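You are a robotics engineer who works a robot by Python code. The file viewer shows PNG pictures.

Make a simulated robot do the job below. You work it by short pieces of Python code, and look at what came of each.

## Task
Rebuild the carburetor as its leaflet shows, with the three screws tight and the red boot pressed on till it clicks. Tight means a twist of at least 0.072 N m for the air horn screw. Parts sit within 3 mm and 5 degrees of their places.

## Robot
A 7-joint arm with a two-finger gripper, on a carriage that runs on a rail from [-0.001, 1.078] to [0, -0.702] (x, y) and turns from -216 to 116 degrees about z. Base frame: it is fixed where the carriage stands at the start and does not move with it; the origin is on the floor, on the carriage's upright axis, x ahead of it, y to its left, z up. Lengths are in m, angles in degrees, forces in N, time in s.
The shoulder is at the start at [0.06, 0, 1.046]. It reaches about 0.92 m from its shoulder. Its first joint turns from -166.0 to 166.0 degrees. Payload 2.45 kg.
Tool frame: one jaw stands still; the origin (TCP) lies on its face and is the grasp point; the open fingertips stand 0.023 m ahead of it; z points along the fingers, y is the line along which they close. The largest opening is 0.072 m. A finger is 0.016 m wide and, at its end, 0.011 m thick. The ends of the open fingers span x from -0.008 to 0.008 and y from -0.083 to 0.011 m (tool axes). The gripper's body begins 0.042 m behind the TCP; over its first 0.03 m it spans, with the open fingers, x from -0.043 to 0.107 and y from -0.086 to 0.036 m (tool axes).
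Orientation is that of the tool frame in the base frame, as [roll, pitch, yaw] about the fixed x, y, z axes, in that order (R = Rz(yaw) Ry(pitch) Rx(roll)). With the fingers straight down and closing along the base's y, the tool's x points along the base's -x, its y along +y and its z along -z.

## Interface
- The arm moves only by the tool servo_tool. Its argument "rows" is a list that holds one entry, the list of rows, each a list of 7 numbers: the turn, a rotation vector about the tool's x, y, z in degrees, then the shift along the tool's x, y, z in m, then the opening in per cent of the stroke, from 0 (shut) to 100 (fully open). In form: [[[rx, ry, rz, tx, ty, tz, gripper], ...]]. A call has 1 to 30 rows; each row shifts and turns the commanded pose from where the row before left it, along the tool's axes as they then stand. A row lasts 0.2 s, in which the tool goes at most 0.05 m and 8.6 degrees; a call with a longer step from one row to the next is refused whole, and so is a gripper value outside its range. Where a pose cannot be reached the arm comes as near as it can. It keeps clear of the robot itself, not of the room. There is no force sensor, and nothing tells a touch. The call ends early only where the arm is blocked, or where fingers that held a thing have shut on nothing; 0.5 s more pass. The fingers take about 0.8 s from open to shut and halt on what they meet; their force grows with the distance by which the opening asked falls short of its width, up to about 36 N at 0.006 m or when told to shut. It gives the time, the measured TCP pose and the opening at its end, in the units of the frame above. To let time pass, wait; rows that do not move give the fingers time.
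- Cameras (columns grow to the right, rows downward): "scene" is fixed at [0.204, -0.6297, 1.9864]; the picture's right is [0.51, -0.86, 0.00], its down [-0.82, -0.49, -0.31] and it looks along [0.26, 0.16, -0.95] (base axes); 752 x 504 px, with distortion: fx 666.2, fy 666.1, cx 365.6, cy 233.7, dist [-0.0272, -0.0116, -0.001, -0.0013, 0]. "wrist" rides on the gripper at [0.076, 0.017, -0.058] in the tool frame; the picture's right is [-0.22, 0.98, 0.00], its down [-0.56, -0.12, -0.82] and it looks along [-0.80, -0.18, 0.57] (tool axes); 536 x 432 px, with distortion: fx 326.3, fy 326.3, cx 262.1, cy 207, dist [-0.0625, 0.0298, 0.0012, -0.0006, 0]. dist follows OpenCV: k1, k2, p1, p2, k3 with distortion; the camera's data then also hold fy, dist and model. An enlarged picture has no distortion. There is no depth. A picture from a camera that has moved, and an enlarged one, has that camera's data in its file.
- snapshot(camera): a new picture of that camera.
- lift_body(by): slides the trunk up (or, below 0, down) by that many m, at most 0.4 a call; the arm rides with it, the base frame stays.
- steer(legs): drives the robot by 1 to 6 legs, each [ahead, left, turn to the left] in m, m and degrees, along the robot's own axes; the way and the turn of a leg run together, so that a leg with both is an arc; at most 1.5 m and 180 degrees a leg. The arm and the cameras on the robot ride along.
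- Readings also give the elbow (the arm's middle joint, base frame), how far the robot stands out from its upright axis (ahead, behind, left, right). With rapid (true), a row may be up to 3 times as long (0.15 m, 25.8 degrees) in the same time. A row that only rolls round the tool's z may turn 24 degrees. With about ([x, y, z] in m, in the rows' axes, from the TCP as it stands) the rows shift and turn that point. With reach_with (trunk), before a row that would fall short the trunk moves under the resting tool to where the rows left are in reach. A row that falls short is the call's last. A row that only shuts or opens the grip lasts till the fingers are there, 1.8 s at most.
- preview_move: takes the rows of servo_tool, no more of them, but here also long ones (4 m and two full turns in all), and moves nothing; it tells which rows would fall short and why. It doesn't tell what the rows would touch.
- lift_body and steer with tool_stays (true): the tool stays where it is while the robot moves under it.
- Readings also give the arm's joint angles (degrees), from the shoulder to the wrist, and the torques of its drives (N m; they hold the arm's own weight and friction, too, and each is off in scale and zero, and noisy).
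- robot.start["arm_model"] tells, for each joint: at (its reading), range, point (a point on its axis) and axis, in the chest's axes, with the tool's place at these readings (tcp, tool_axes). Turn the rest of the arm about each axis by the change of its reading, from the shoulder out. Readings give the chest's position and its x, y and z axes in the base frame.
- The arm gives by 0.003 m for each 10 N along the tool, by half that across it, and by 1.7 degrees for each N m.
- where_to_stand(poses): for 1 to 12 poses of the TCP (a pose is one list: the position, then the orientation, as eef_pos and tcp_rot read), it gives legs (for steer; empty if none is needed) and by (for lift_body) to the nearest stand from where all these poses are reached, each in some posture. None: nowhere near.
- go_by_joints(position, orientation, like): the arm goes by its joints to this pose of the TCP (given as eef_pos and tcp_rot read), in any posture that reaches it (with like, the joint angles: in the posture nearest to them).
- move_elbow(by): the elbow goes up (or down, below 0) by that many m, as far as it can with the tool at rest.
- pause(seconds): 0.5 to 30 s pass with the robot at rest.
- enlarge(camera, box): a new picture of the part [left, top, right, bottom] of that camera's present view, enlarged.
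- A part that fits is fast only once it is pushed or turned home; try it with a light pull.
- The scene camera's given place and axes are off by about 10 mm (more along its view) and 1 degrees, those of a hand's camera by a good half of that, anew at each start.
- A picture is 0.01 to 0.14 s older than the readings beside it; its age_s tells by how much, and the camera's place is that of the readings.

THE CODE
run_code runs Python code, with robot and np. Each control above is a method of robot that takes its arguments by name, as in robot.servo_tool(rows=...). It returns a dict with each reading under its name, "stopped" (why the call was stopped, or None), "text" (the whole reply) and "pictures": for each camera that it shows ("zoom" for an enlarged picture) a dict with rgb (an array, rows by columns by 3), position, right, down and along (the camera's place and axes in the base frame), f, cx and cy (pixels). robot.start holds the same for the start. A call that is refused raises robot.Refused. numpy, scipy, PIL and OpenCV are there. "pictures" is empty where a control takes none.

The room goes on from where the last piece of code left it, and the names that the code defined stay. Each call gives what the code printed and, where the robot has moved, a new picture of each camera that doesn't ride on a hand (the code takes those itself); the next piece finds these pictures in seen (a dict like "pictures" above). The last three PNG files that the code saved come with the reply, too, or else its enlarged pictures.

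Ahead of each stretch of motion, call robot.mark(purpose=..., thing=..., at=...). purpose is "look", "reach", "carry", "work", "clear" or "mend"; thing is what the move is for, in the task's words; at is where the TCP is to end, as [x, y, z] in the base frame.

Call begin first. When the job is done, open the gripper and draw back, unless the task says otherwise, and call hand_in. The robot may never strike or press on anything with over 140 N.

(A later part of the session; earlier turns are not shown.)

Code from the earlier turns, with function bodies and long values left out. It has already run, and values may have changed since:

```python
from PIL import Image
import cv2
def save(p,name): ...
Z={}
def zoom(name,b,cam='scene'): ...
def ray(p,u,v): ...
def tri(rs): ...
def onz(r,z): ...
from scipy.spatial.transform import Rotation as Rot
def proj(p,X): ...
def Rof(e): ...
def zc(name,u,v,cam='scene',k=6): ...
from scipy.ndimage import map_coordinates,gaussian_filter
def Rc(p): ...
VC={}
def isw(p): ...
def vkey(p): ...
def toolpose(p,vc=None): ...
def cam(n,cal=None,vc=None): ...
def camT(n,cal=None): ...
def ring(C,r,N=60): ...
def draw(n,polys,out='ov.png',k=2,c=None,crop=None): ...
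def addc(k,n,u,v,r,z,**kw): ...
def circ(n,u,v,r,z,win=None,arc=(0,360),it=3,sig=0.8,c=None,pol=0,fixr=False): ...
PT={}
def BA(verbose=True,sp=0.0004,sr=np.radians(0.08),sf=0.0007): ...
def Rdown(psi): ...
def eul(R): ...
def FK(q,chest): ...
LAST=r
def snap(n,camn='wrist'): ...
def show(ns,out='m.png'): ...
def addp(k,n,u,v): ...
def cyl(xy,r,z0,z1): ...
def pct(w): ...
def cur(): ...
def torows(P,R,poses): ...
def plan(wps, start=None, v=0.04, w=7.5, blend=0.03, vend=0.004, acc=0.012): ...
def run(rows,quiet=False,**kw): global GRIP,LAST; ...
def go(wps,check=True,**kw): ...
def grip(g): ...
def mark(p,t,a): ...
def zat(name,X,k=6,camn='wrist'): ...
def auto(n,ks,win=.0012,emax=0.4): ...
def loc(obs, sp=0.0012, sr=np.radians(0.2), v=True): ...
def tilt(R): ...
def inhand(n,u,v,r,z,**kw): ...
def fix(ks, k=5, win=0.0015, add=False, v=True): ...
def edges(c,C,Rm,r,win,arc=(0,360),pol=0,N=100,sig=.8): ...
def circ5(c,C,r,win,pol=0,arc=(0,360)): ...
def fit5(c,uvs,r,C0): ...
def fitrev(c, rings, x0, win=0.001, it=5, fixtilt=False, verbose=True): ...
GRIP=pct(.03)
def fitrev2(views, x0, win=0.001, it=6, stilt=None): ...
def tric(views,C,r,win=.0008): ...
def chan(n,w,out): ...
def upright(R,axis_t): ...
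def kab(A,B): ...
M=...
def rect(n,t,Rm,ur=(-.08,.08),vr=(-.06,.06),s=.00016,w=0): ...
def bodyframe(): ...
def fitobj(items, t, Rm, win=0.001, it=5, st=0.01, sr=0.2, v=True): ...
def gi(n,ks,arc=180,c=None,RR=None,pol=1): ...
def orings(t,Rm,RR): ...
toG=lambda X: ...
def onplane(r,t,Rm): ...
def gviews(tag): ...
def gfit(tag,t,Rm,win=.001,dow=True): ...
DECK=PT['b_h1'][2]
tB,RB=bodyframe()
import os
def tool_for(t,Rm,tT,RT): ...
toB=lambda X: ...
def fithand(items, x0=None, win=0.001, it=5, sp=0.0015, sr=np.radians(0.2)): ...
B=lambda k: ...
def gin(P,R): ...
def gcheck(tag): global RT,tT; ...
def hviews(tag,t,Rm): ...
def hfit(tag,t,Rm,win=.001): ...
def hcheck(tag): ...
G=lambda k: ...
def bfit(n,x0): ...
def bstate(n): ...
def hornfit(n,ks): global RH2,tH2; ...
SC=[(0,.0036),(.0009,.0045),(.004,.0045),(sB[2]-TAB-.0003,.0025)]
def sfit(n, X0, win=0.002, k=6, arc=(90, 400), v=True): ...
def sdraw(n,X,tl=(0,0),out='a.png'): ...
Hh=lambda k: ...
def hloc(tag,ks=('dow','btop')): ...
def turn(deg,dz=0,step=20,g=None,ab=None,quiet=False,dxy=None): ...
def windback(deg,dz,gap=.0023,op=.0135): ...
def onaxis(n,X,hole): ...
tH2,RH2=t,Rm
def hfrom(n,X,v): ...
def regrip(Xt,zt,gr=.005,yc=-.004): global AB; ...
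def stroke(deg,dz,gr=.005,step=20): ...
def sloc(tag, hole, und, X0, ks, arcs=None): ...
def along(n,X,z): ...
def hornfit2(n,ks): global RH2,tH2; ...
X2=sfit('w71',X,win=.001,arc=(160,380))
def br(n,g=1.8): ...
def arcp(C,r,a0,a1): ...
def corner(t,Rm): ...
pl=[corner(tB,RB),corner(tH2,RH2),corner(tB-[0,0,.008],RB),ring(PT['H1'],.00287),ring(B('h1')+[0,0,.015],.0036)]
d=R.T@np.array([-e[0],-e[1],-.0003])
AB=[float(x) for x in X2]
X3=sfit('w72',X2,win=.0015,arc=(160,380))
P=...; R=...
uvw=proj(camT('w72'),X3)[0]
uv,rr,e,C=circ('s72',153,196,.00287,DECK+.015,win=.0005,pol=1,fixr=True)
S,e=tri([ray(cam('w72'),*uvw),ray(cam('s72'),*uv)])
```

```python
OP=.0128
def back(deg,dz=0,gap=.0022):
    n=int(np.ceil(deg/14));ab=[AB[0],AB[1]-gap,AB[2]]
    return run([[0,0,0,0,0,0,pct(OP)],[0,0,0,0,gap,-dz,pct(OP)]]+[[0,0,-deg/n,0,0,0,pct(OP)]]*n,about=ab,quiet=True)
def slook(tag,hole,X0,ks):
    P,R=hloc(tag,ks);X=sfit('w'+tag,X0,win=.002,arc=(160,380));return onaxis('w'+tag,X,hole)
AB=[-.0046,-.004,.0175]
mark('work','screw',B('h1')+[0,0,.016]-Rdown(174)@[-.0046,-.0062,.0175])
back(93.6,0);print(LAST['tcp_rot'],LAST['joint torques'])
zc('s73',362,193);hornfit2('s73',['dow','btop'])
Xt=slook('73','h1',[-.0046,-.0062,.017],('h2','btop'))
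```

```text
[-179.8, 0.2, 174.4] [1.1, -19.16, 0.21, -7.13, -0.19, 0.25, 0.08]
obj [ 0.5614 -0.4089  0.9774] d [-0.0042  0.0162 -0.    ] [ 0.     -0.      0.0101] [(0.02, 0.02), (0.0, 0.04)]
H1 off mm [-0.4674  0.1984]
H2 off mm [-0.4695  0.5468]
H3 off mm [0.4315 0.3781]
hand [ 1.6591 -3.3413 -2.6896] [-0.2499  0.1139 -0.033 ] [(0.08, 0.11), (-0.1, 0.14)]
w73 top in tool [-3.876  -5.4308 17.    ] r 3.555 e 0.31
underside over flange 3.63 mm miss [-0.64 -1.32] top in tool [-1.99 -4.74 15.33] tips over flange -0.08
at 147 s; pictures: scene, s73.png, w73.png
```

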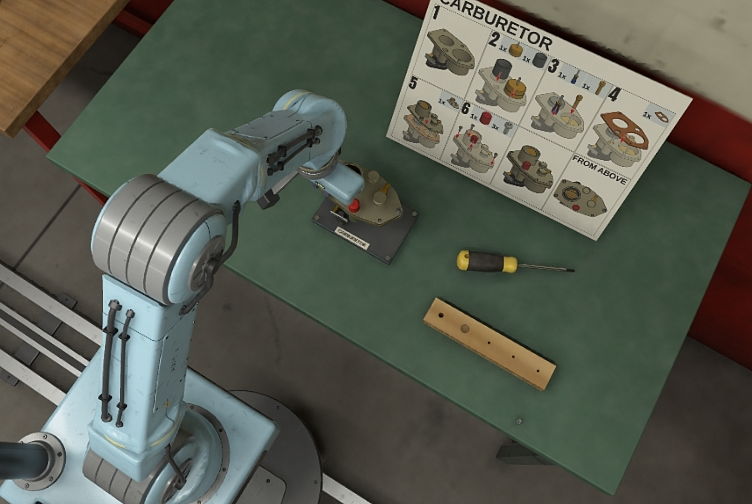

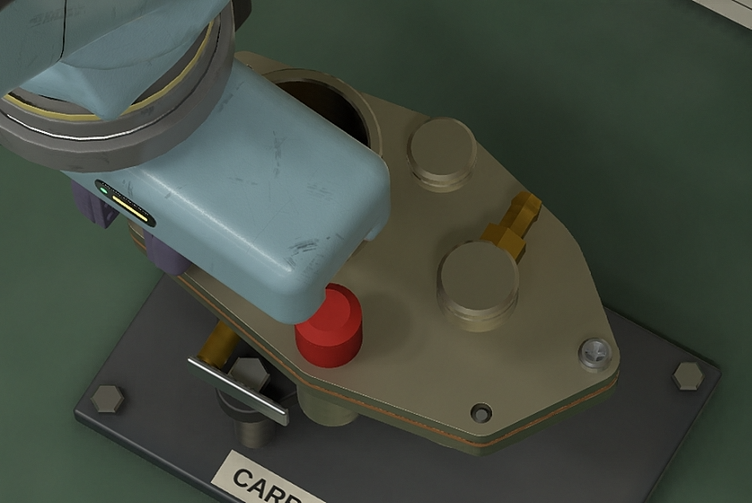

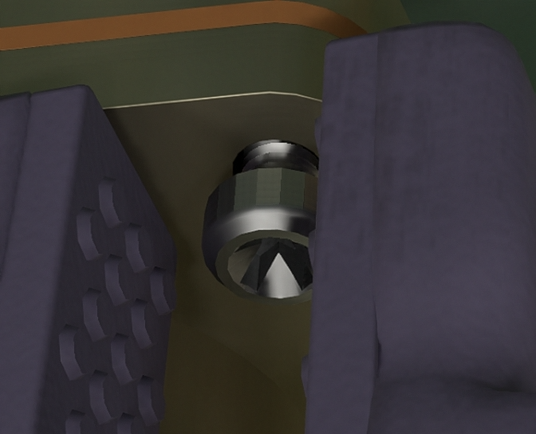

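```python
def h1loc(tag):
    VC.pop(vkey(Z['w'+tag]),None)
    P,R=hloc(tag,('btop',));zat('l'+tag+'dow',Hh('dow'),6);os.remove('l'+tag+'dow.png')
    return fithand([('l'+tag+'btop',Hh('btop'),RB,.006,(0,360),0),('l'+tag+'dow',Hh('dow'),RB,.00287,(0,360),1),('w'+tag,PT['H1'],RB,.007,(175,188),0),('w'+tag,PT['H1'],RB,.00287,(150,250),0)],VC[vkey(Z['w'+tag])],win=.0006)
P,R=h1loc('73');X=sfit('w73',[-.0046,-.0062,.017],win=.002,arc=(160,380));Xt=onaxis('w73',X,'h1')
draw(br('w73'),[corner(tB,RB),corner(tH2,RH2),ring(PT['H1'],.00287)]+[ring(P+R@Xt-[0,0,h],r) for h,r in SC[:3]],'a.png',crop=(100,0,400,340))
```

```text
hand [-0.4394 -0.4814 -0.5603] [ 0.0053  0.0082 -0.0087] [(-0.0, 0.01)]
hand [-0.2437 -0.2083 -0.6796] [-0.2816 -0.2494 -0.3305] [(0.04, 0.04), (0.01, 0.03), (-0.05, 0.09), (0.03, 0.12)]
w73 top in tool [-3.8777 -5.4257 17.    ] r 3.558 e 0.31
underside over flange 3.20 mm miss [0.23 0.48] top in tool [-4.79 -5.76 17.81] tips over flange 1.93
at 147 s; pictures: w73.png, a.png
```

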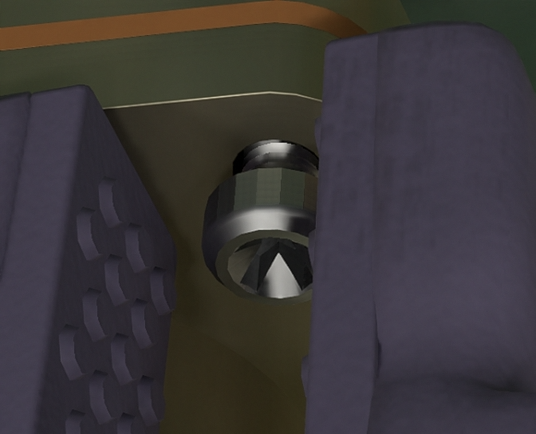

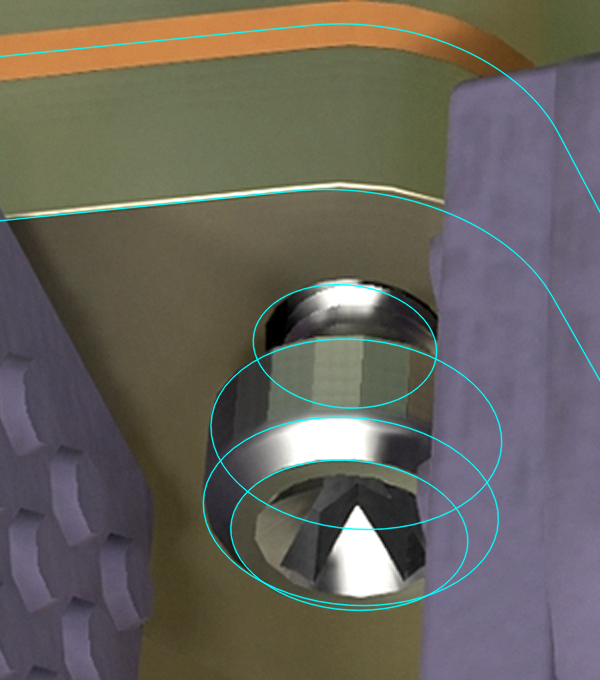

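```python
XS=-.0042;YC=-.0039
def cycle(Xt,zt,deg=94,gr=.005,pre=0.,gap=.0022,backup=True,quiet=True):
    # from open at the start angle: close on the head, turn, open, wind back
    global AB
    d=[float(Xt[0]-XS),float(Xt[1]-YC),float(Xt[2]-zt)];assert max(map(abs,d))<.004,d
    AB=[XS,YC,zt];adv=.0008*deg/360;n=int(np.ceil(deg/19))
    rows=[[0,0,0,*d,GRIP],[0,0,0,0,0,0,pct(gr)]]+[[0,0,deg/n,0,0,adv/n+(pre if i==0 else 0),pct(gr)] for i in range(n)]
    r=run(rows,about=AB,quiet=True);print('  end of stroke tau',r['joint torques'],'open',r['opening'],'yaw',r['tcp_rot'][2])
    if backup: back(deg,adv+pre,gap)
mark('work','screw',B('h1')+[0,0,.0142]-Rdown(174)@[XS,-.0062,.018])
z=.0178;X=along('w73',X,z)
for i in range(4):
    cycle(X,z,pre=.0003 if i==0 else 0);z+=.00021
    X=sfit('w74_%d'%i,[XS,-.0061,z],win=.002,arc=(160,380))
def strip(ns,X0,g=1.6,k=2,hw=75,up=190,dn=50):
    ims=[]
    for n in ns:
        u,v=proj(camT(n),X0)[0];ims.append(cv2.resize(np.clip(cv2.getRectSubPix(Z[n]['rgb'],(2*hw,up+dn),(float(u),float(v-(up-dn)/2)))*g,0,255).astype(np.uint8),None,fx=k,fy=k,interpolation=cv2.INTER_CUBIC))
        if os.path.exists(n+'.png'): os.remove(n+'.png')
    Image.fromarray(np.hstack(ims)).save('strip.png')
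strip(['w73']+['w74_%d'%i for i in range(4)],[XS,-.0061,.018])
```

```text
end of stroke tau [-0.06, -19.29, -0.54, -5.99, 0.29, 0.76, 0.1] open 0.0082 yaw 80.0
w74_0 top in tool [-3.5343 -6.433  18.01  ] r 3.573 e 0.25
  end of stroke tau [1.15, -19.38, -1.35, -6.59, -0.17, 0.59, 0.0] open 0.008 yaw 80.1
w74_1 top in tool [-4.1138 -6.5967 18.22  ] r 3.621 e 0.25
  end of stroke tau [0.91, -19.3, -1.87, -5.71, -0.18, 0.67, 0.08] open 0.0077 yaw 79.9
w74_2 top in tool [-4.2038 -4.2226 18.43  ] r 3.559 e 0.22
  end of stroke tau [0.04, -20.83, -0.76, -6.95, 0.1, 0.57, 0.04] open 0.0077 yaw 79.9
w74_3 top in tool [-3.097  -7.6111 18.64  ] r 3.557 e 0.20
at 166 s; pictures: scene, strip.png
```

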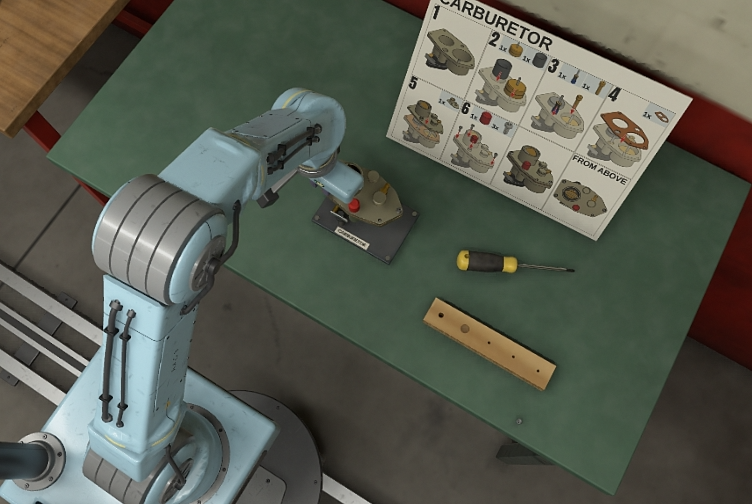

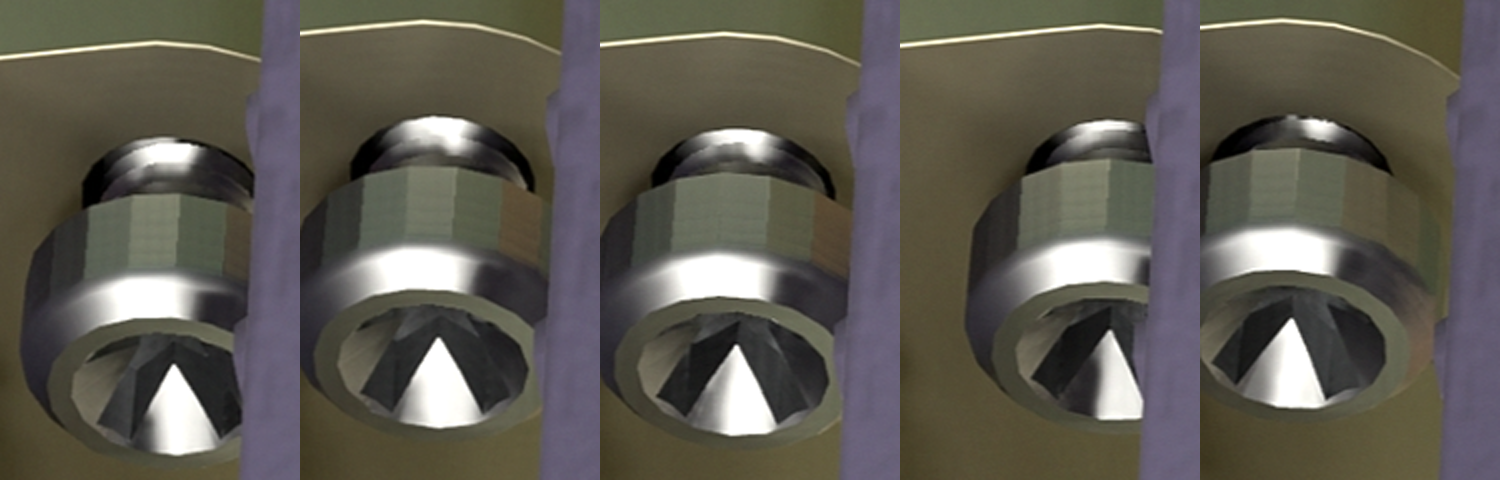

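```python
def cornerfit(n,key,a0,a1,win=.0025):
    # near edge of the horn's hole by a small search; returns its centre's pixel
    c=cam(n);img=gaussian_filter(c['rgb'].astype(float),(1,1,0));gy,gx=np.gradient(img,axis=(0,1));gm=np.sqrt((gx**2+gy**2).sum(2))**.5
    rg=np.vstack([arcp(PT[key],.00287,a0,a1)]);best=(-1,None)
    for dx in np.arange(-win,win,.00005):
        for dy in np.arange(-win,win,.00005):
            uv=proj(c,rg+[dx,dy,0]);s_=map_coordinates(gm,[uv[:,1],uv[:,0]],order=1).mean()
            if s_>best[0]: best=(s_,[dx,dy,0])
    return proj(c,PT[key]+best[1])[0]
zc('s75',362,193);hornfit2('s75',['dow','btop']);os.remove('s75.png')
n='w74_3';S=PT['H1']+[0,0,.0066];obs=[(n,*proj(camT(n),X)[0],S)];loc(obs)
for k,r in [('btop',.006),('dow',.00287)]:
    zat('l75'+k,Hh(k),6);uv,rr,e,C=circ('l75'+k,*proj(cam('l75'+k),Hh(k))[0],r,Hh(k)[2],win=.001,fixr=True,pol=0 if k=='btop' else 1);print(k,e);obs.append(('l75'+k,*uv,Hh(k)));os.remove('l75'+k+'.png')
P,R=loc(obs);uv=cornerfit(n,'H1',100,250,.0008);P,R=loc(obs[1:]+[(n,*uv,PT['H1'])]);Xt=onaxis(n,X,'h1')
draw(br(n),[corner(tB,RB),corner(tH2,RH2),ring(PT['H1'],.00287)]+[ring(P+R@Xt-[0,0,h],r) for h,r in SC[:3]],'a.png',crop=(100,0,400,340))
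```

```text
obj [ 0.5614 -0.4089  0.9774] d [ 0.0372 -0.0037 -0.    ] [ 0.      0.     -0.0346] [(0.01, 0.02), (-0.0, 0.03)]
H1 off mm [-0.3941  0.2096]
H2 off mm [-0.3959  0.5289]
H3 off mm [0.43  0.374]
loc [-0.6684 -0.1318 -0.6308] [ 0.0012  0.0069 -0.0027] res 0.05
btop 0.26305182825357215
dow 0.2622159606460188
loc [-0.4511 -0.1095 -0.7942] [-0.2108  0.1114 -0.1563] res 0.79
loc [-0.3531 -0.024  -0.6044] [-0.1414 -0.0081 -0.2712] res 0.64
underside over flange 2.47 mm miss [0.08 0.16] top in tool [-3.88 -7.92 19.35] tips over flange 2.78
at 166 s; pictures: a.png
```

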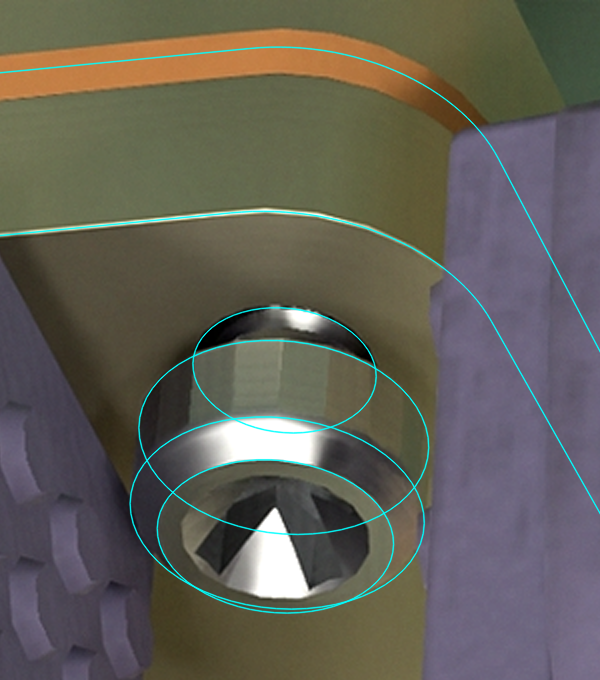

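```python
PITCH=.00095
def cycle(Xt,zt,deg=94,gr=.005,pre=0.,gap=.0022,backup=True,rise=0.,keep=.6):
    global AB
    d=np.array([Xt[0]-XS,Xt[1]-YC,Xt[2]-zt]);assert np.abs(d).max()<.0048,d
    AB=[XS,YC,zt];adv=PITCH*deg/360;n=int(np.ceil(deg/17.5));und=-(1-keep)*(d-[0,-gap,0])*[1,1,0]/n
    rows=[[0,0,0,*map(float,d),GRIP],[0,0,0,0,0,0,pct(gr)]]
    for i in range(n):
        u=Rot.from_euler('z',-i*deg/n,degrees=True).apply(und);rows.append([0,0,deg/n,float(u[0]),float(u[1]),adv/n+(pre if i==0 else 0),pct(gr)])
    r=run(rows,about=AB,quiet=True);print('  end of stroke tau',r['joint torques'],'open',r['opening'],'yaw',r['tcp_rot'][2])
    if backup: back(deg,rise+pre,gap)
def look(tag,hole,und,ks,a0,a1,z=.0186,ret=False):
    key={'h1':'H1','h2':'H2','h3':'H3'}[hole];n='w'+tag
    X=sfit(n,[XS,-.0061,z],win=.003,arc=(160,380),v=False);S=B(hole).copy();S[2]=tH2[2]+und+.004
    obs=[(n,*proj(camT(n),X)[0],S)];loc(obs,v=False)
    for k in ks:
        r={'btop':.006,'htop':.01925}.get(k,.00287);m='l'+tag+k;zat(m,Hh(k),3 if k=='htop' else 6);os.remove(m+'.png')
        uv,rr,e,C=circ(m,*proj(cam(m),Hh(k))[0],r,Hh(k)[2],win=.0012,fixr=True,pol=0 if k=='btop' else 1,arc=HARC if k=='htop' else (0,360))
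        if e<1: obs.append((m,*uv,Hh(k)))
        else: print('rej',k,e)
    P,R=loc(obs,v=False)
    # the flange's corner tells how high the head really is
    uv,rr,e,C=circ(n,*proj(cam(n),PT[key])[0],.007,tH2[2],win=.0008,arc=(a0,a1),fixr=True);am=np.radians((a0+a1)/2)
    dd=(C-PT[key])@[np.cos(am),np.sin(am),0];Xt=R.T@(S-P)
    print(tag,'top in tool',np.round(Xt*1000,2),'tips %.2f'%((P[2]-.023-tH2[2])*1000),'assumed %.2f edge dev %.2f e %.2f'%(und*1000,dd*1000,e));return Xt
und=.00247;mark('work','screw',B('h1')+[0,0,.0123]-Rdown(80)@[XS,YC,.0186])
for i in range(7):
    cycle(Xt,.0186+(.0002 if i>4 else 0),backup=i<6);und-=PITCH*94/360
    if i<6: Xt=look('76_%d'%i,'h1',und,['btop','dow'],175,190)
strip(['w76_%d'%i for i in range(1,6)],[XS,-.0061,.0186]);sfit('w77',AB,win=.001,arc=(160,380));zc('s77',362,193);
```

```text
end of stroke tau [1.38, -20.04, -1.92, -5.73, -0.12, 0.58, 0.1] open 0.008 yaw 80.2
76_0 top in tool [-4.   -6.52 18.45] tips 1.64 assumed 2.22 edge dev 0.84 e 0.20
  end of stroke tau [-0.24, -20.71, -1.36, -6.86, 0.2, 0.8, 0.05] open 0.008 yaw 80.1
76_1 top in tool [-4.47 -5.68 18.71] tips 1.64 assumed 1.97 edge dev 0.87 e 0.21
  end of stroke tau [1.35, -20.56, -2.49, -6.43, -0.26, 0.72, 0.02] open 0.0079 yaw 80.0
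76_2 top in tool [-4.18 -7.12 19.59] tips 2.26 assumed 1.73 edge dev 0.87 e 0.22
  end of stroke tau [2.09, -18.48, -2.87, -6.24, -0.49, 0.24, 0.07] open 0.008 yaw 80.2
76_3 top in tool [-4.5  -5.96 18.41] tips 0.86 assumed 1.48 edge dev 1.05 e 0.30
  end of stroke tau [1.29, -19.71, -2.46, -5.57, -0.3, 0.56, 0.05] open 0.0083 yaw 80.0
76_4 top in tool [-4.18 -5.69 19.31] tips 1.48 assumed 1.23 edge dev 1.02 e 0.22
  end of stroke tau [1.54, -19.59, -2.86, -7.88, -0.32, -0.04, 0.07] open 0.0077 yaw 80.0
76_5 top in tool [-4.67 -6.36 18.32] tips 0.27 assumed 0.98 edge dev 1.01 e 0.25
  end of stroke tau [1.22, -21.58, -1.88, -7.46, -0.13, 0.21, -0.02] open 0.0079 yaw 80.3
w77 top in tool [-4.3854 -3.8323 18.8   ] r 3.626 e 0.25
at 198 s; pictures: scene, strip.png, w77.png, s77.png
```

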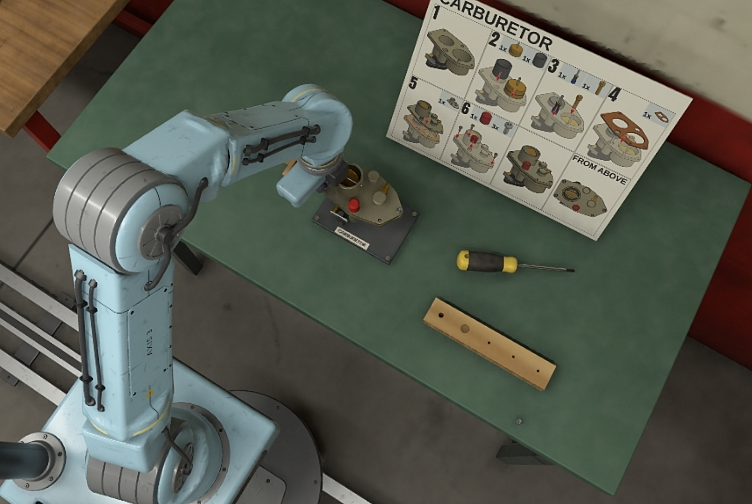

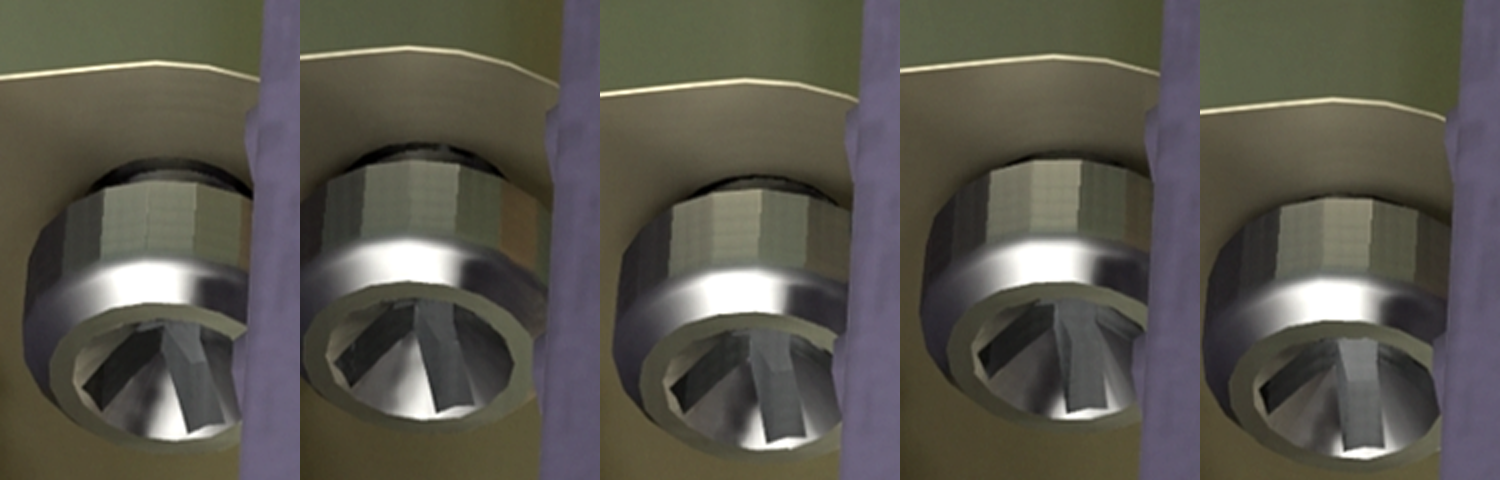

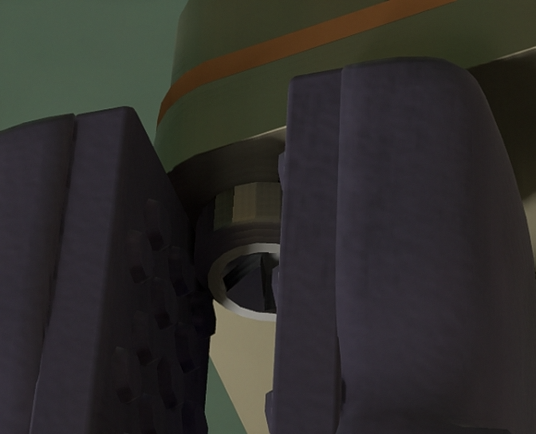

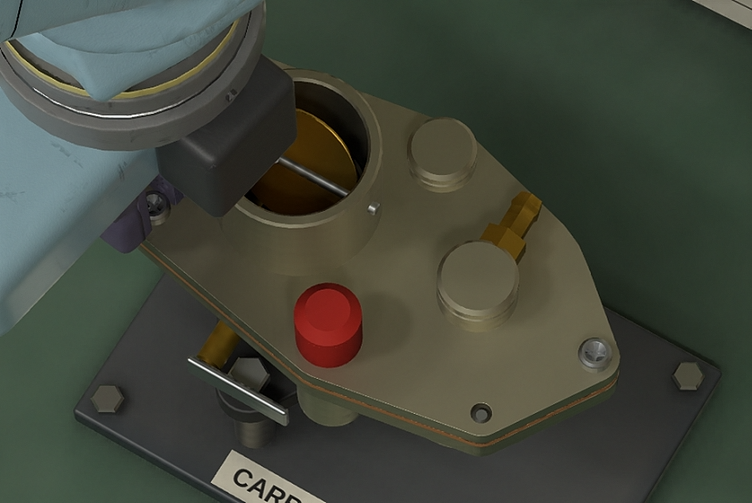

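```python
PITCH=.0008
P,R=cur();mark('clear','screw',P+[-.02,0,.03])
grip(pct(OP))
R90=Rdown(90);sC=PT['sC'].copy();T=sC-R90@[-.0035,-.0045-.003,.023+.007];mark('reach','screw',T-[0,0,.013])
go([(P+R@[0,.0018,-.003],None,None,.003),(P+R@[.002,.0005,-.011],None,None,.008),(P+[-.035,.002,.028],R90,None),([.43,-.60,1.0],R90,pct(.019)),(T+[0,0,.025],R90,None),(T,R90,None)],blend=.03)
snap('W78');zc('s78',362,193);P,R=cur();X=sfit('w78',R.T@(sC-P),win=.003)
```

```text
1 rows t 198.4 [0.5416, -0.3473, 1.003] [179.7, 0.0, 80.4] open 0.0128 q [-16.6, 29.2, -19.4, 107.0, -1.0, 53.3, 75.8] tau [0.21, -20.57, -1.85, -5.87, -0.13, 0.92, 0.09]
19 rows t 203.3 [0.39, -0.7959, 0.9069] [180.0, 0.0, 89.6] open 0.0188 q [41.9, 44.7, -16.0, 96.9, 4.8, 47.6, 11.5] tau [0.68, -23.91, -2.35, -6.4, -0.15, 0.16, 0.06]
w78 top in tool [-5.4421 -5.6417 30.7082] r 3.603 e 0.25
at 203 s; pictures: scene, W78.png, s78.png, w78.png
```

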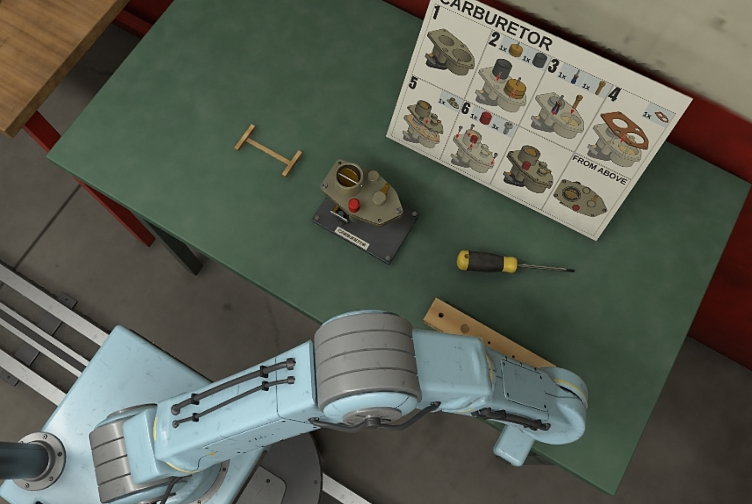

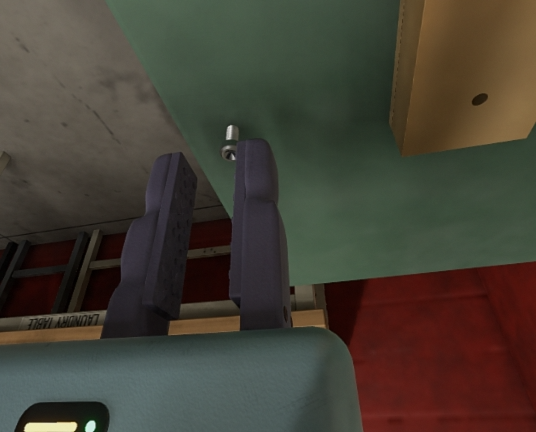

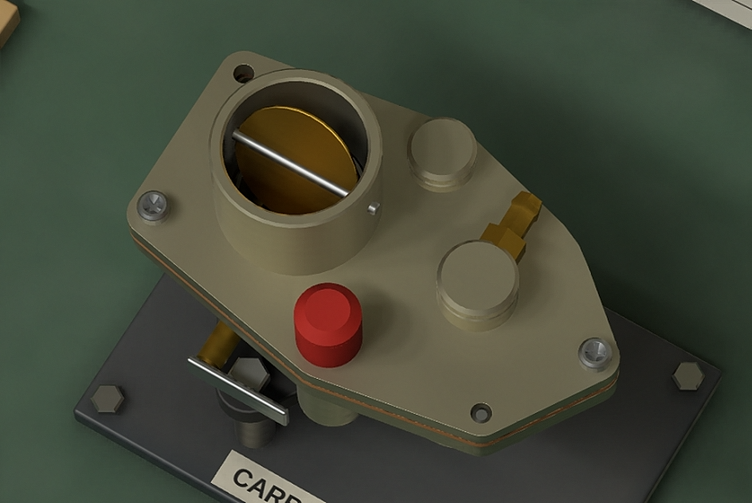

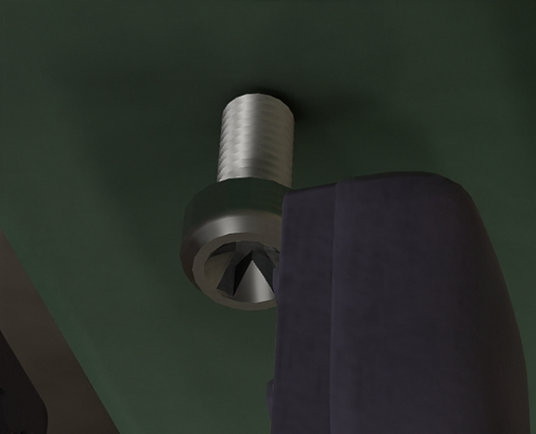

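```python
hornfit2('s78',['h2','htop','dow','btop'])
X=sfit('w78',X,win=.0005,arc=(160,380));obs=[('w78',*proj(camT('w78'),X)[0],sC)];loc(obs)
zat('w78b',PT['r5'],6);uv,rr,e,C=circ('w78b',*proj(cam('w78b'),PT['r5'])[0],.00233,PT['r5'][2],win=.0012,pol=1);print(rr,e);os.remove('w78b.png');os.remove('w78.png')
P,R=loc(obs+[('w78b',*uv,PT['r5'])]);print(R.T@(sC-P))
T=sC-R90@[-.0033,-.0045-.0016,.0172];mark('reach','screw',T)
go([(T+R90@[0,.0008,-.008],R90,None,.005),(T,R90,pct(.015),.004)],vend=.002)
X=sfit('w79',[-.0033,-.0061,.0172],arc=(160,380));obs=[('w79',*proj(camT('w79'),X)[0],sC)];loc(obs,v=False)
zat('w79b',PT['r5'],6);uv,rr,e,C=circ('w79b',*proj(cam('w79b'),PT['r5'])[0],.00233,PT['r5'][2],win=.0012,pol=1);os.remove('w79b.png')
P,R=loc(obs+[('w79b',*uv,PT['r5'])]);X=R.T@(sC-P);print(X)
gap=-X[1]-.0045;assert -.0003<gap<.0035 and -.0048<X[0]<-.001 and .0158<X[2]<.0185
run([[0,0,0,0,-float(gap)+.0001,0,GRIP],[0,0,0,0,0,0,pct(.012)],[0,0,0,0,0,0,pct(.0055)]])
X=sfit('w80',[X[0],-.0042,X[2]],arc=(160,380));sdraw('w80',X)
```

```text
obj [ 0.5614 -0.4089  0.9774] d [-0.0454  0.0382 -0.    ] [0.     0.     0.0687] [(-0.03, 0.05), (-0.0, 0.06), (0.02, 0.03), (0.02, 0.03)]
H1 off mm [-0.5112  0.2183]
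H2 off mm [-0.5136  0.5952]
H3 off mm [0.4612 0.4129]
w78 top in tool [-5.4433 -5.6347 30.7082] r 3.603 e 0.19
loc [ 1.2231 -0.2955 -0.1075] [-0.0041 -0.0165  0.0036] res 0.07
0.0022720976012259816 0.363940871295824
loc [1.3609 0.107  0.3306] [ 0.0073 -0.0596 -0.0244] res 0.06
[-0.0058 -0.0057  0.031 ]
4 rows t 204.3 [0.3895, -0.7979, 0.8918] [-179.9, -0.1, 90.1] open 0.0143 q [42.4, 46.3, -15.5, 96.7, 5.5, 46.0, 11.1] tau [1.09, -24.37, -1.98, -5.95, -0.1, 0.12, 0.05]
w79 top in tool [-4.4052 -5.9064 17.2   ] r 3.654 e 0.21
loc [ 1.0445  0.873  -0.4769] [ 0.0287 -0.1464 -0.1057] res 0.28
[-0.0038 -0.0057  0.0167]
3 rows t 205.0 [0.3892, -0.7986, 0.8918] [-179.9, -0.1, 90.1] open 0.0089 q [42.5, 46.2, -15.5, 96.7, 5.6, 45.9, 11.0] tau [0.53, -24.23, -2.21, -6.19, -0.13, 0.16, 0.08]
w80 top in tool [-3.0882 -4.1206 16.6601] r 3.619 e 0.21
at 205 s; pictures: scene, w79.png, w80.png, a.png
```

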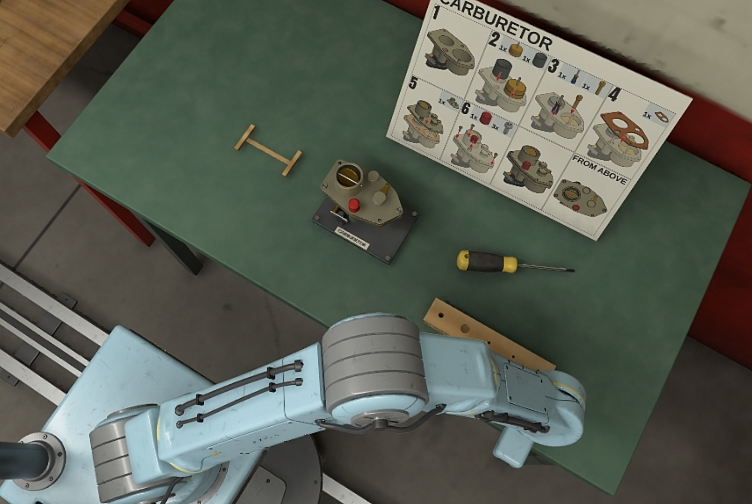

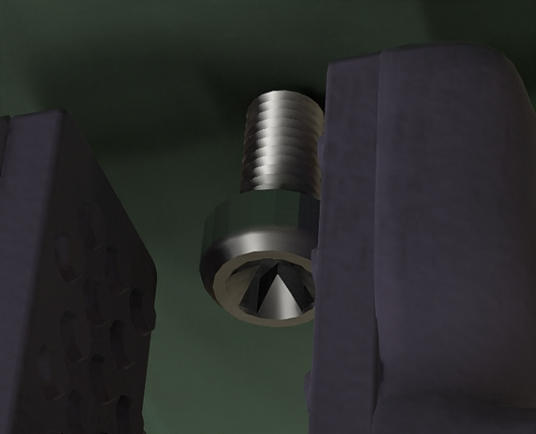

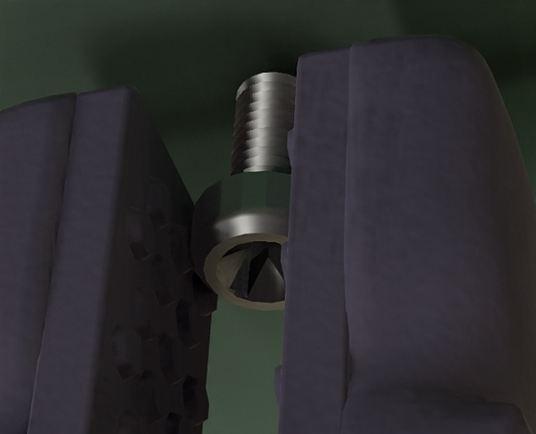

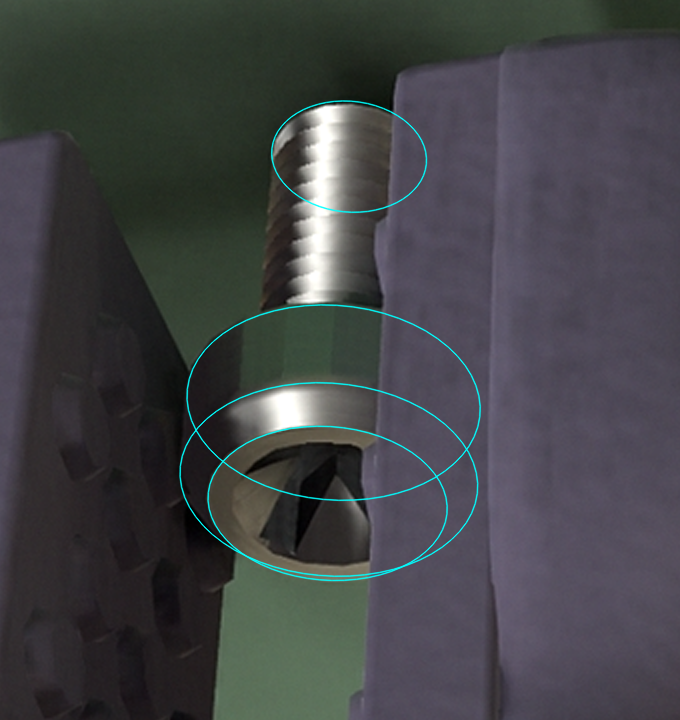

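```python
P,R=cur();R88=Rdown(88);T=PT['H2']+[0,0,.0045+.015]-R88@X;mark('carry','screw',T-[0,0,.012])
go([(P+[0,0,.006],None,None,.003)])
X2=sfit('w81',X,win=.001,arc=(160,380));assert np.linalg.norm(X2-X)<.0007
go([(P+[.005,.015,.09],R90,None),([.53,-.50,1.07],R88,None),(T+[.007,.009,.058],R88,None),(T+[.005,.007,.012],R88,None),(T,R88,None)],blend=.03,v=.035,acc=.009)
X=sfit('w82',X2,win=.001,arc=(160,380));snap('W82');zc('s82',362,180);
```

```text
2 rows t 205.8 [0.3902, -0.7991, 0.8978] [-179.9, -0.1, 90.1] open 0.0075 q [42.4, 45.6, -15.7, 96.7, 5.1, 46.7, 10.9] tau [0.71, -24.29, -2.35, -6.54, -0.23, 0.28, 0.04]
w81 top in tool [-3.0722 -3.8151 16.6601] r 3.623 e 0.27
22 rows t 210.7 [0.5886, -0.3453, 1.0118] [-179.9, 0.4, 87.9] open 0.0075 q [-13.0, 33.6, -15.6, 95.9, -6.0, 60.8, 69.2] tau [1.33, -21.62, -1.48, -7.4, 0.0, 0.2, 0.0]
w82 top in tool [-3.067  -3.814  16.6601] r 3.625 e 0.24
at 211 s; pictures: scene, w82.png, W82.png, s82.png
```

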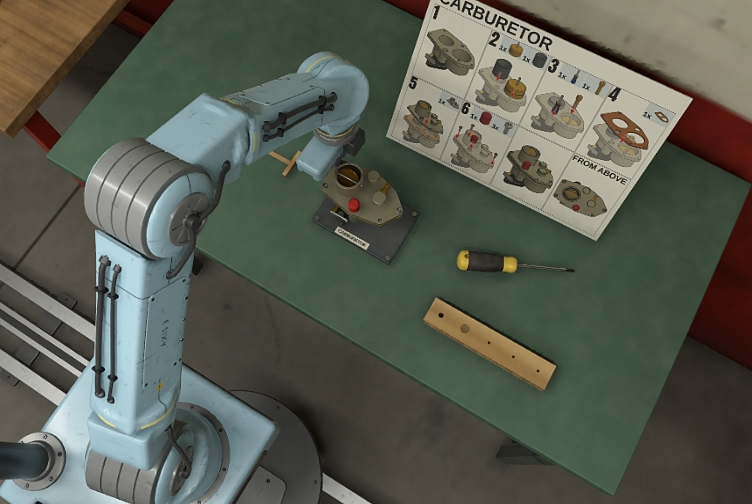

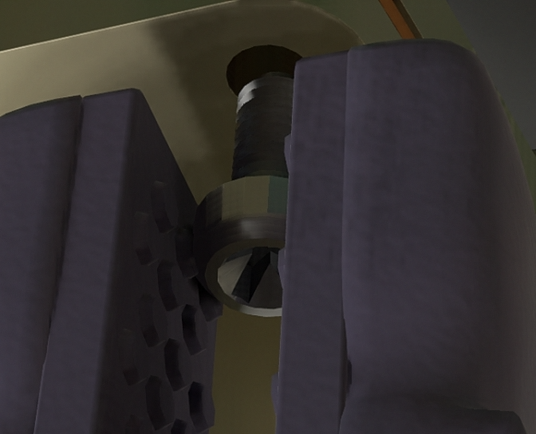

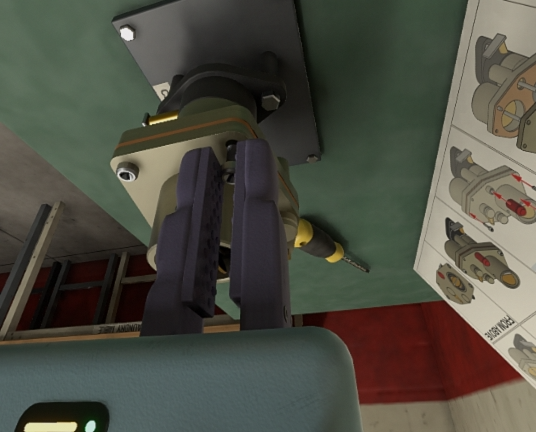

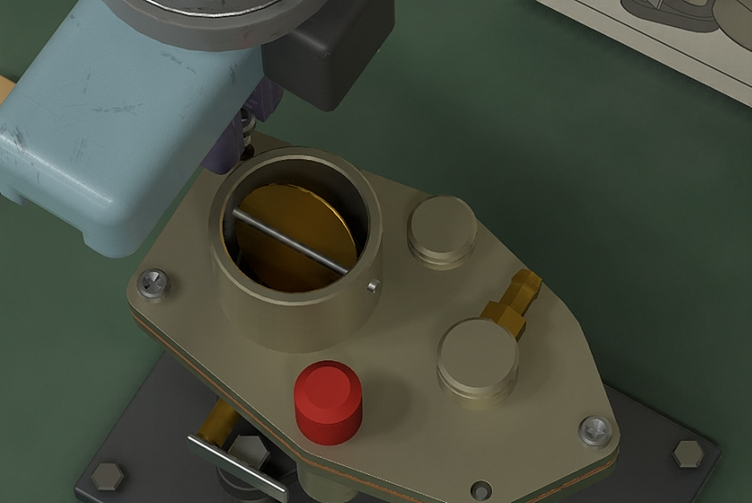

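```python
def sceneh(n,hole,und0):
    S=B(hole).copy();S[2]=tH2[2]+und0+.004
    uv,rr,e,C=circ(n,*proj(cam(n),S-[0,0,.0009])[0],.0045,S[2]-.0009,win=.0005,arc=(-55,125),pol=1);o,d=ray(cam(n),*uv);Q=o+d*((S-o)[:2]@d[:2])/(d[:2]@d[:2])
    print(hole,'scene: r %.2f e %.2f miss'%(rr*1000,e),np.round((Q-S)[:2]*1000,2),'underside %.2f'%((Q[2]-.0031-tH2[2])*1000));return Q[2]-.0031-tH2[2]
u1=sceneh('s78','h1',.0012);u3=sceneh('s78','h3',.0012)
def blob(n,X,thr=200):
    im=Z[n]['rgb'].astype(float).mean(2);u,v=proj(cam(n),X)[0];from scipy.ndimage import label,center_of_mass
    L,_=label(im>thr);l=L[int(v),int(u)];assert l>0;cy,cx=center_of_mass(L==l);return cx,cy
zat('w82b',PT['bolt1'],6);S1=B('h1')+[0,0,.0076+.004+.0012];zat('w82c',S1,6)
ub=blob('w82b',PT['bolt1']);uv,rr,e,C=circ('w82c',*proj(cam('w82c'),onz(ray(cam('W82'),126,174),S1[2]))[0],.00364,S1[2],win=.0005);print(uv,rr,e)
draw('w82c',[ring(C,rr)],'b.png',k=1)
P,R=loc([('w82b',*ub,PT['bolt1']),('w82c',*uv,S1)]);uh=cornerfit('w82','H2',40,200,.002)
P,R=loc([('w82b',*ub,PT['bolt1']),('w82c',*uv,S1),('w82',*uh,PT['H2'])]);print(tilt(R))
tip=P+R@(X+[0,0,.015]);print('tip-H2',(tip-PT['H2'])*1000,'tip-body hole',(tip-B('h2'))*1000)
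pl=[ring(P+R@X-[0,0,h],r) for h,r in SC]+[ring(PT['H2'],.00287)]
draw(br('w82'),pl,'a.png',crop=(150,20,400,340));draw(br('s82'),[pl[0],pl[2],pl[3],pl[4]],'c.png',k=10,crop=(220,100,275,170));os.remove('w82b.png');os.remove('w82c.png')
```

```text
h1 scene: r 4.48 e 0.09 miss [ 0.06 -0.07] underside 1.37
h3 scene: r 3.99 e 0.30 miss [-0.15  0.34] underside 2.59
[268.7855 212.0081] 0.003920258177867492 0.9129411839218325
loc [0.9095 0.5716 1.6148] [ 0.1845 -0.1195 -0.0587] res 0.26
loc [1.1541 1.9607 1.5931] [ 0.1681 -0.0483  0.9373] res 4.05
[ 0.0024 -0.3479 88.9137]
tip-H2 [1.6129 2.5485 5.1903] tip-body hole [ 1.0993  3.1437 12.7904]
at 211 s; pictures: b.png, a.png, c.png
```

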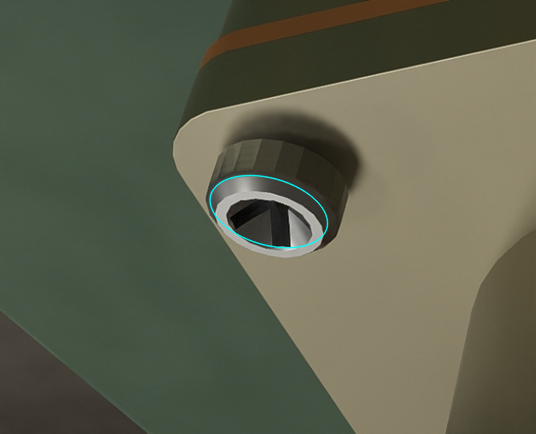

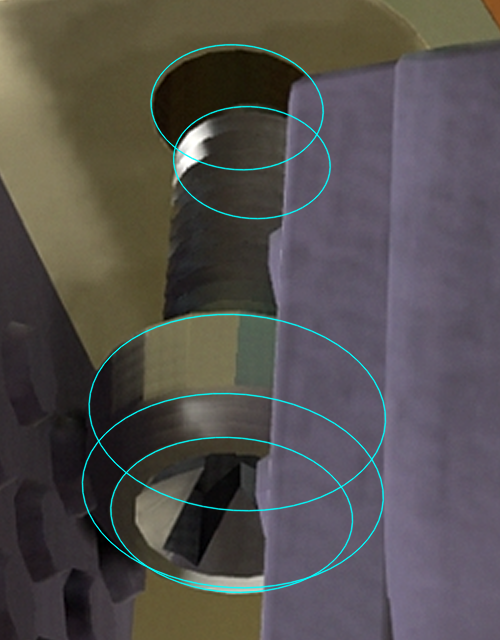

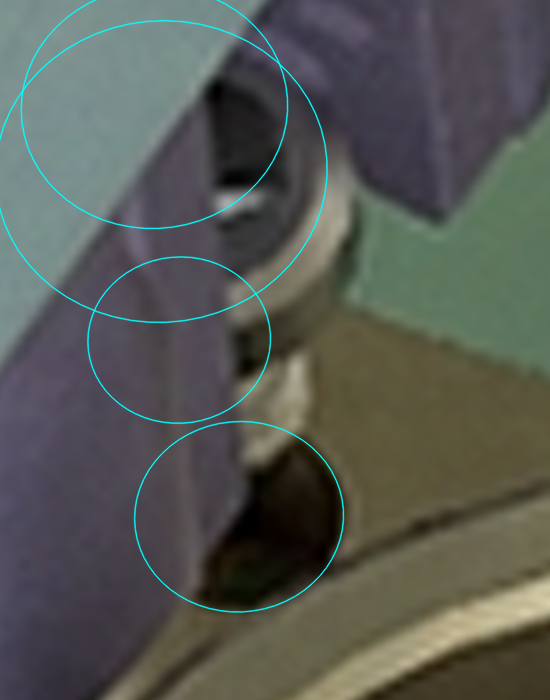

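```python
S1=B('h1')+[0,0,.0076+.004+.0013]
uv,rr,e,C=circ('w82c',269,224,.00364,S1[2],win=.0003,pol=-1);print(uv,rr,e)
P,R=loc([('w82b',*ub,PT['bolt1']),('w82c',*uv,S1),('w82',*uh,PT['H2'])]);print(tilt(R))
tip=P+R@(X+[0,0,.015]);print('tip-H2',(tip-PT['H2'])*1000,'tip-body hole',(tip-B('h2'))*1000)
pl=[ring(P+R@X-[0,0,h],r) for h,r in SC]+[ring(PT['H2'],.00287)]
draw(br('s82'),[pl[0],pl[2],pl[3],pl[4]],'c.png',k=8,crop=(220,100,275,170))
```

```text
[269.2075 224.3813] 0.0036811857308648045 0.14443009607031432
loc [0.9467 1.3115 0.5791] [-0.0857  0.0591  0.2153] res 0.87
[-0.1099 -0.6015 88.1926]
tip-H2 [1.3061 1.8082 4.1979] tip-body hole [ 0.7925  2.4034 11.798 ]
at 211 s; pictures: c.png
```

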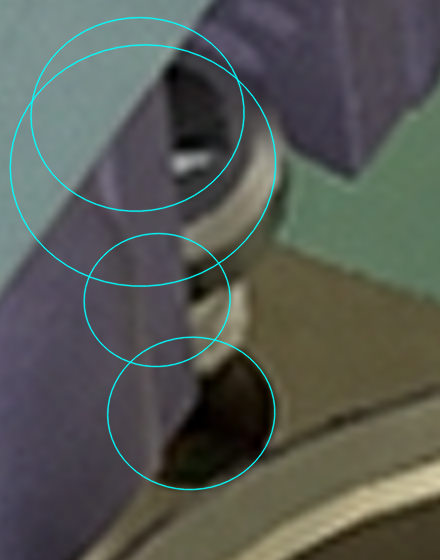

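```python
X=along('w82',X,.0169)
d1=np.array([-.00096,-.0017,0]);mark('carry','screw',P+d1+[0,0,-.0118])
go([(P+d1+[0,0,-.002],None,None,.0012),(P+d1+[0,0,-.0055],None,None,.0015)],vend=.001,blend=.0003)
def h2loc(tag,hole=True,extra=[]):
    zat('w'+tag+'b',PT['bolt1'],6);zat('w'+tag+'c',S1,6);os.remove('w'+tag+'b.png');os.remove('w'+tag+'c.png')
    obs=[('w'+tag+'b',*blob('w'+tag+'b',PT['bolt1']),PT['bolt1'])]+extra;P,R=loc(obs,v=False)
    Xs=sfit('w'+tag+'c',R.T@(S1-P),win=.0025,arc=(0,360),v=False);os.remove('w'+tag+'c.png');obs.append(('w'+tag+'c',*proj(camT('w'+tag+'c'),Xs)[0],S1));P,R=loc(obs,v=not hole)
    if hole: obs.append(('w'+tag,*cornerfit('w'+tag,'H2',70,190,.001),PT['H2']));P,R=loc(obs)
    return P,R
X2=sfit('w83',X,win=.001,arc=(160,380));P,R=h2loc('83');tip=P+R@(X2+[0,0,.015]);print('tip-H2',(tip-PT['H2'])*1000,'tip-body hole',(tip-B('h2'))*1000)
zc('s83',362,180);hornfit2('s83',['htop','dow','btop']);os.remove('s83.png')
pl=[ring(P+R@X2-[0,0,h],r) for h,r in SC]+[ring(PT['H2'],.00287)]
draw(br('w83'),pl,'a.png',crop=(150,20,400,340));draw(br('s83'),[pl[0],pl[2],pl[4]],'c.png',k=8,crop=(220,100,275,170));os.remove('w83.png')
```

```text
5 rows t 212.0 [0.5863, -0.3468, 1.0076] [-179.9, 0.5, 87.9] open 0.0075 q [-12.9, 33.9, -15.6, 96.5, -5.5, 59.8, 69.2] tau [1.04, -21.56, -1.52, -7.11, 0.01, 0.2, 0.05]
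w83 top in tool [-3.3355 -3.9128 16.9   ] r 3.631 e 0.26
loc [0.1854 1.8532 0.3784] [-0.1386  0.0156  0.1531] res 0.69
tip-H2 [-0.1281  0.256  -1.469 ] tip-body hole [-0.6417  0.8512  6.131 ]
obj [ 0.5614 -0.4089  0.9774] d [ 0.0444 -0.0337 -0.    ] [ 0.     -0.     -0.0768] [(-0.01, 0.04), (0.02, 0.02), (0.01, 0.03)]
H1 off mm [-0.3866  0.2176]
H2 off mm [-0.3884  0.5301]
H3 off mm [0.4199 0.3785]
at 212 s; pictures: scene, a.png, c.png
```

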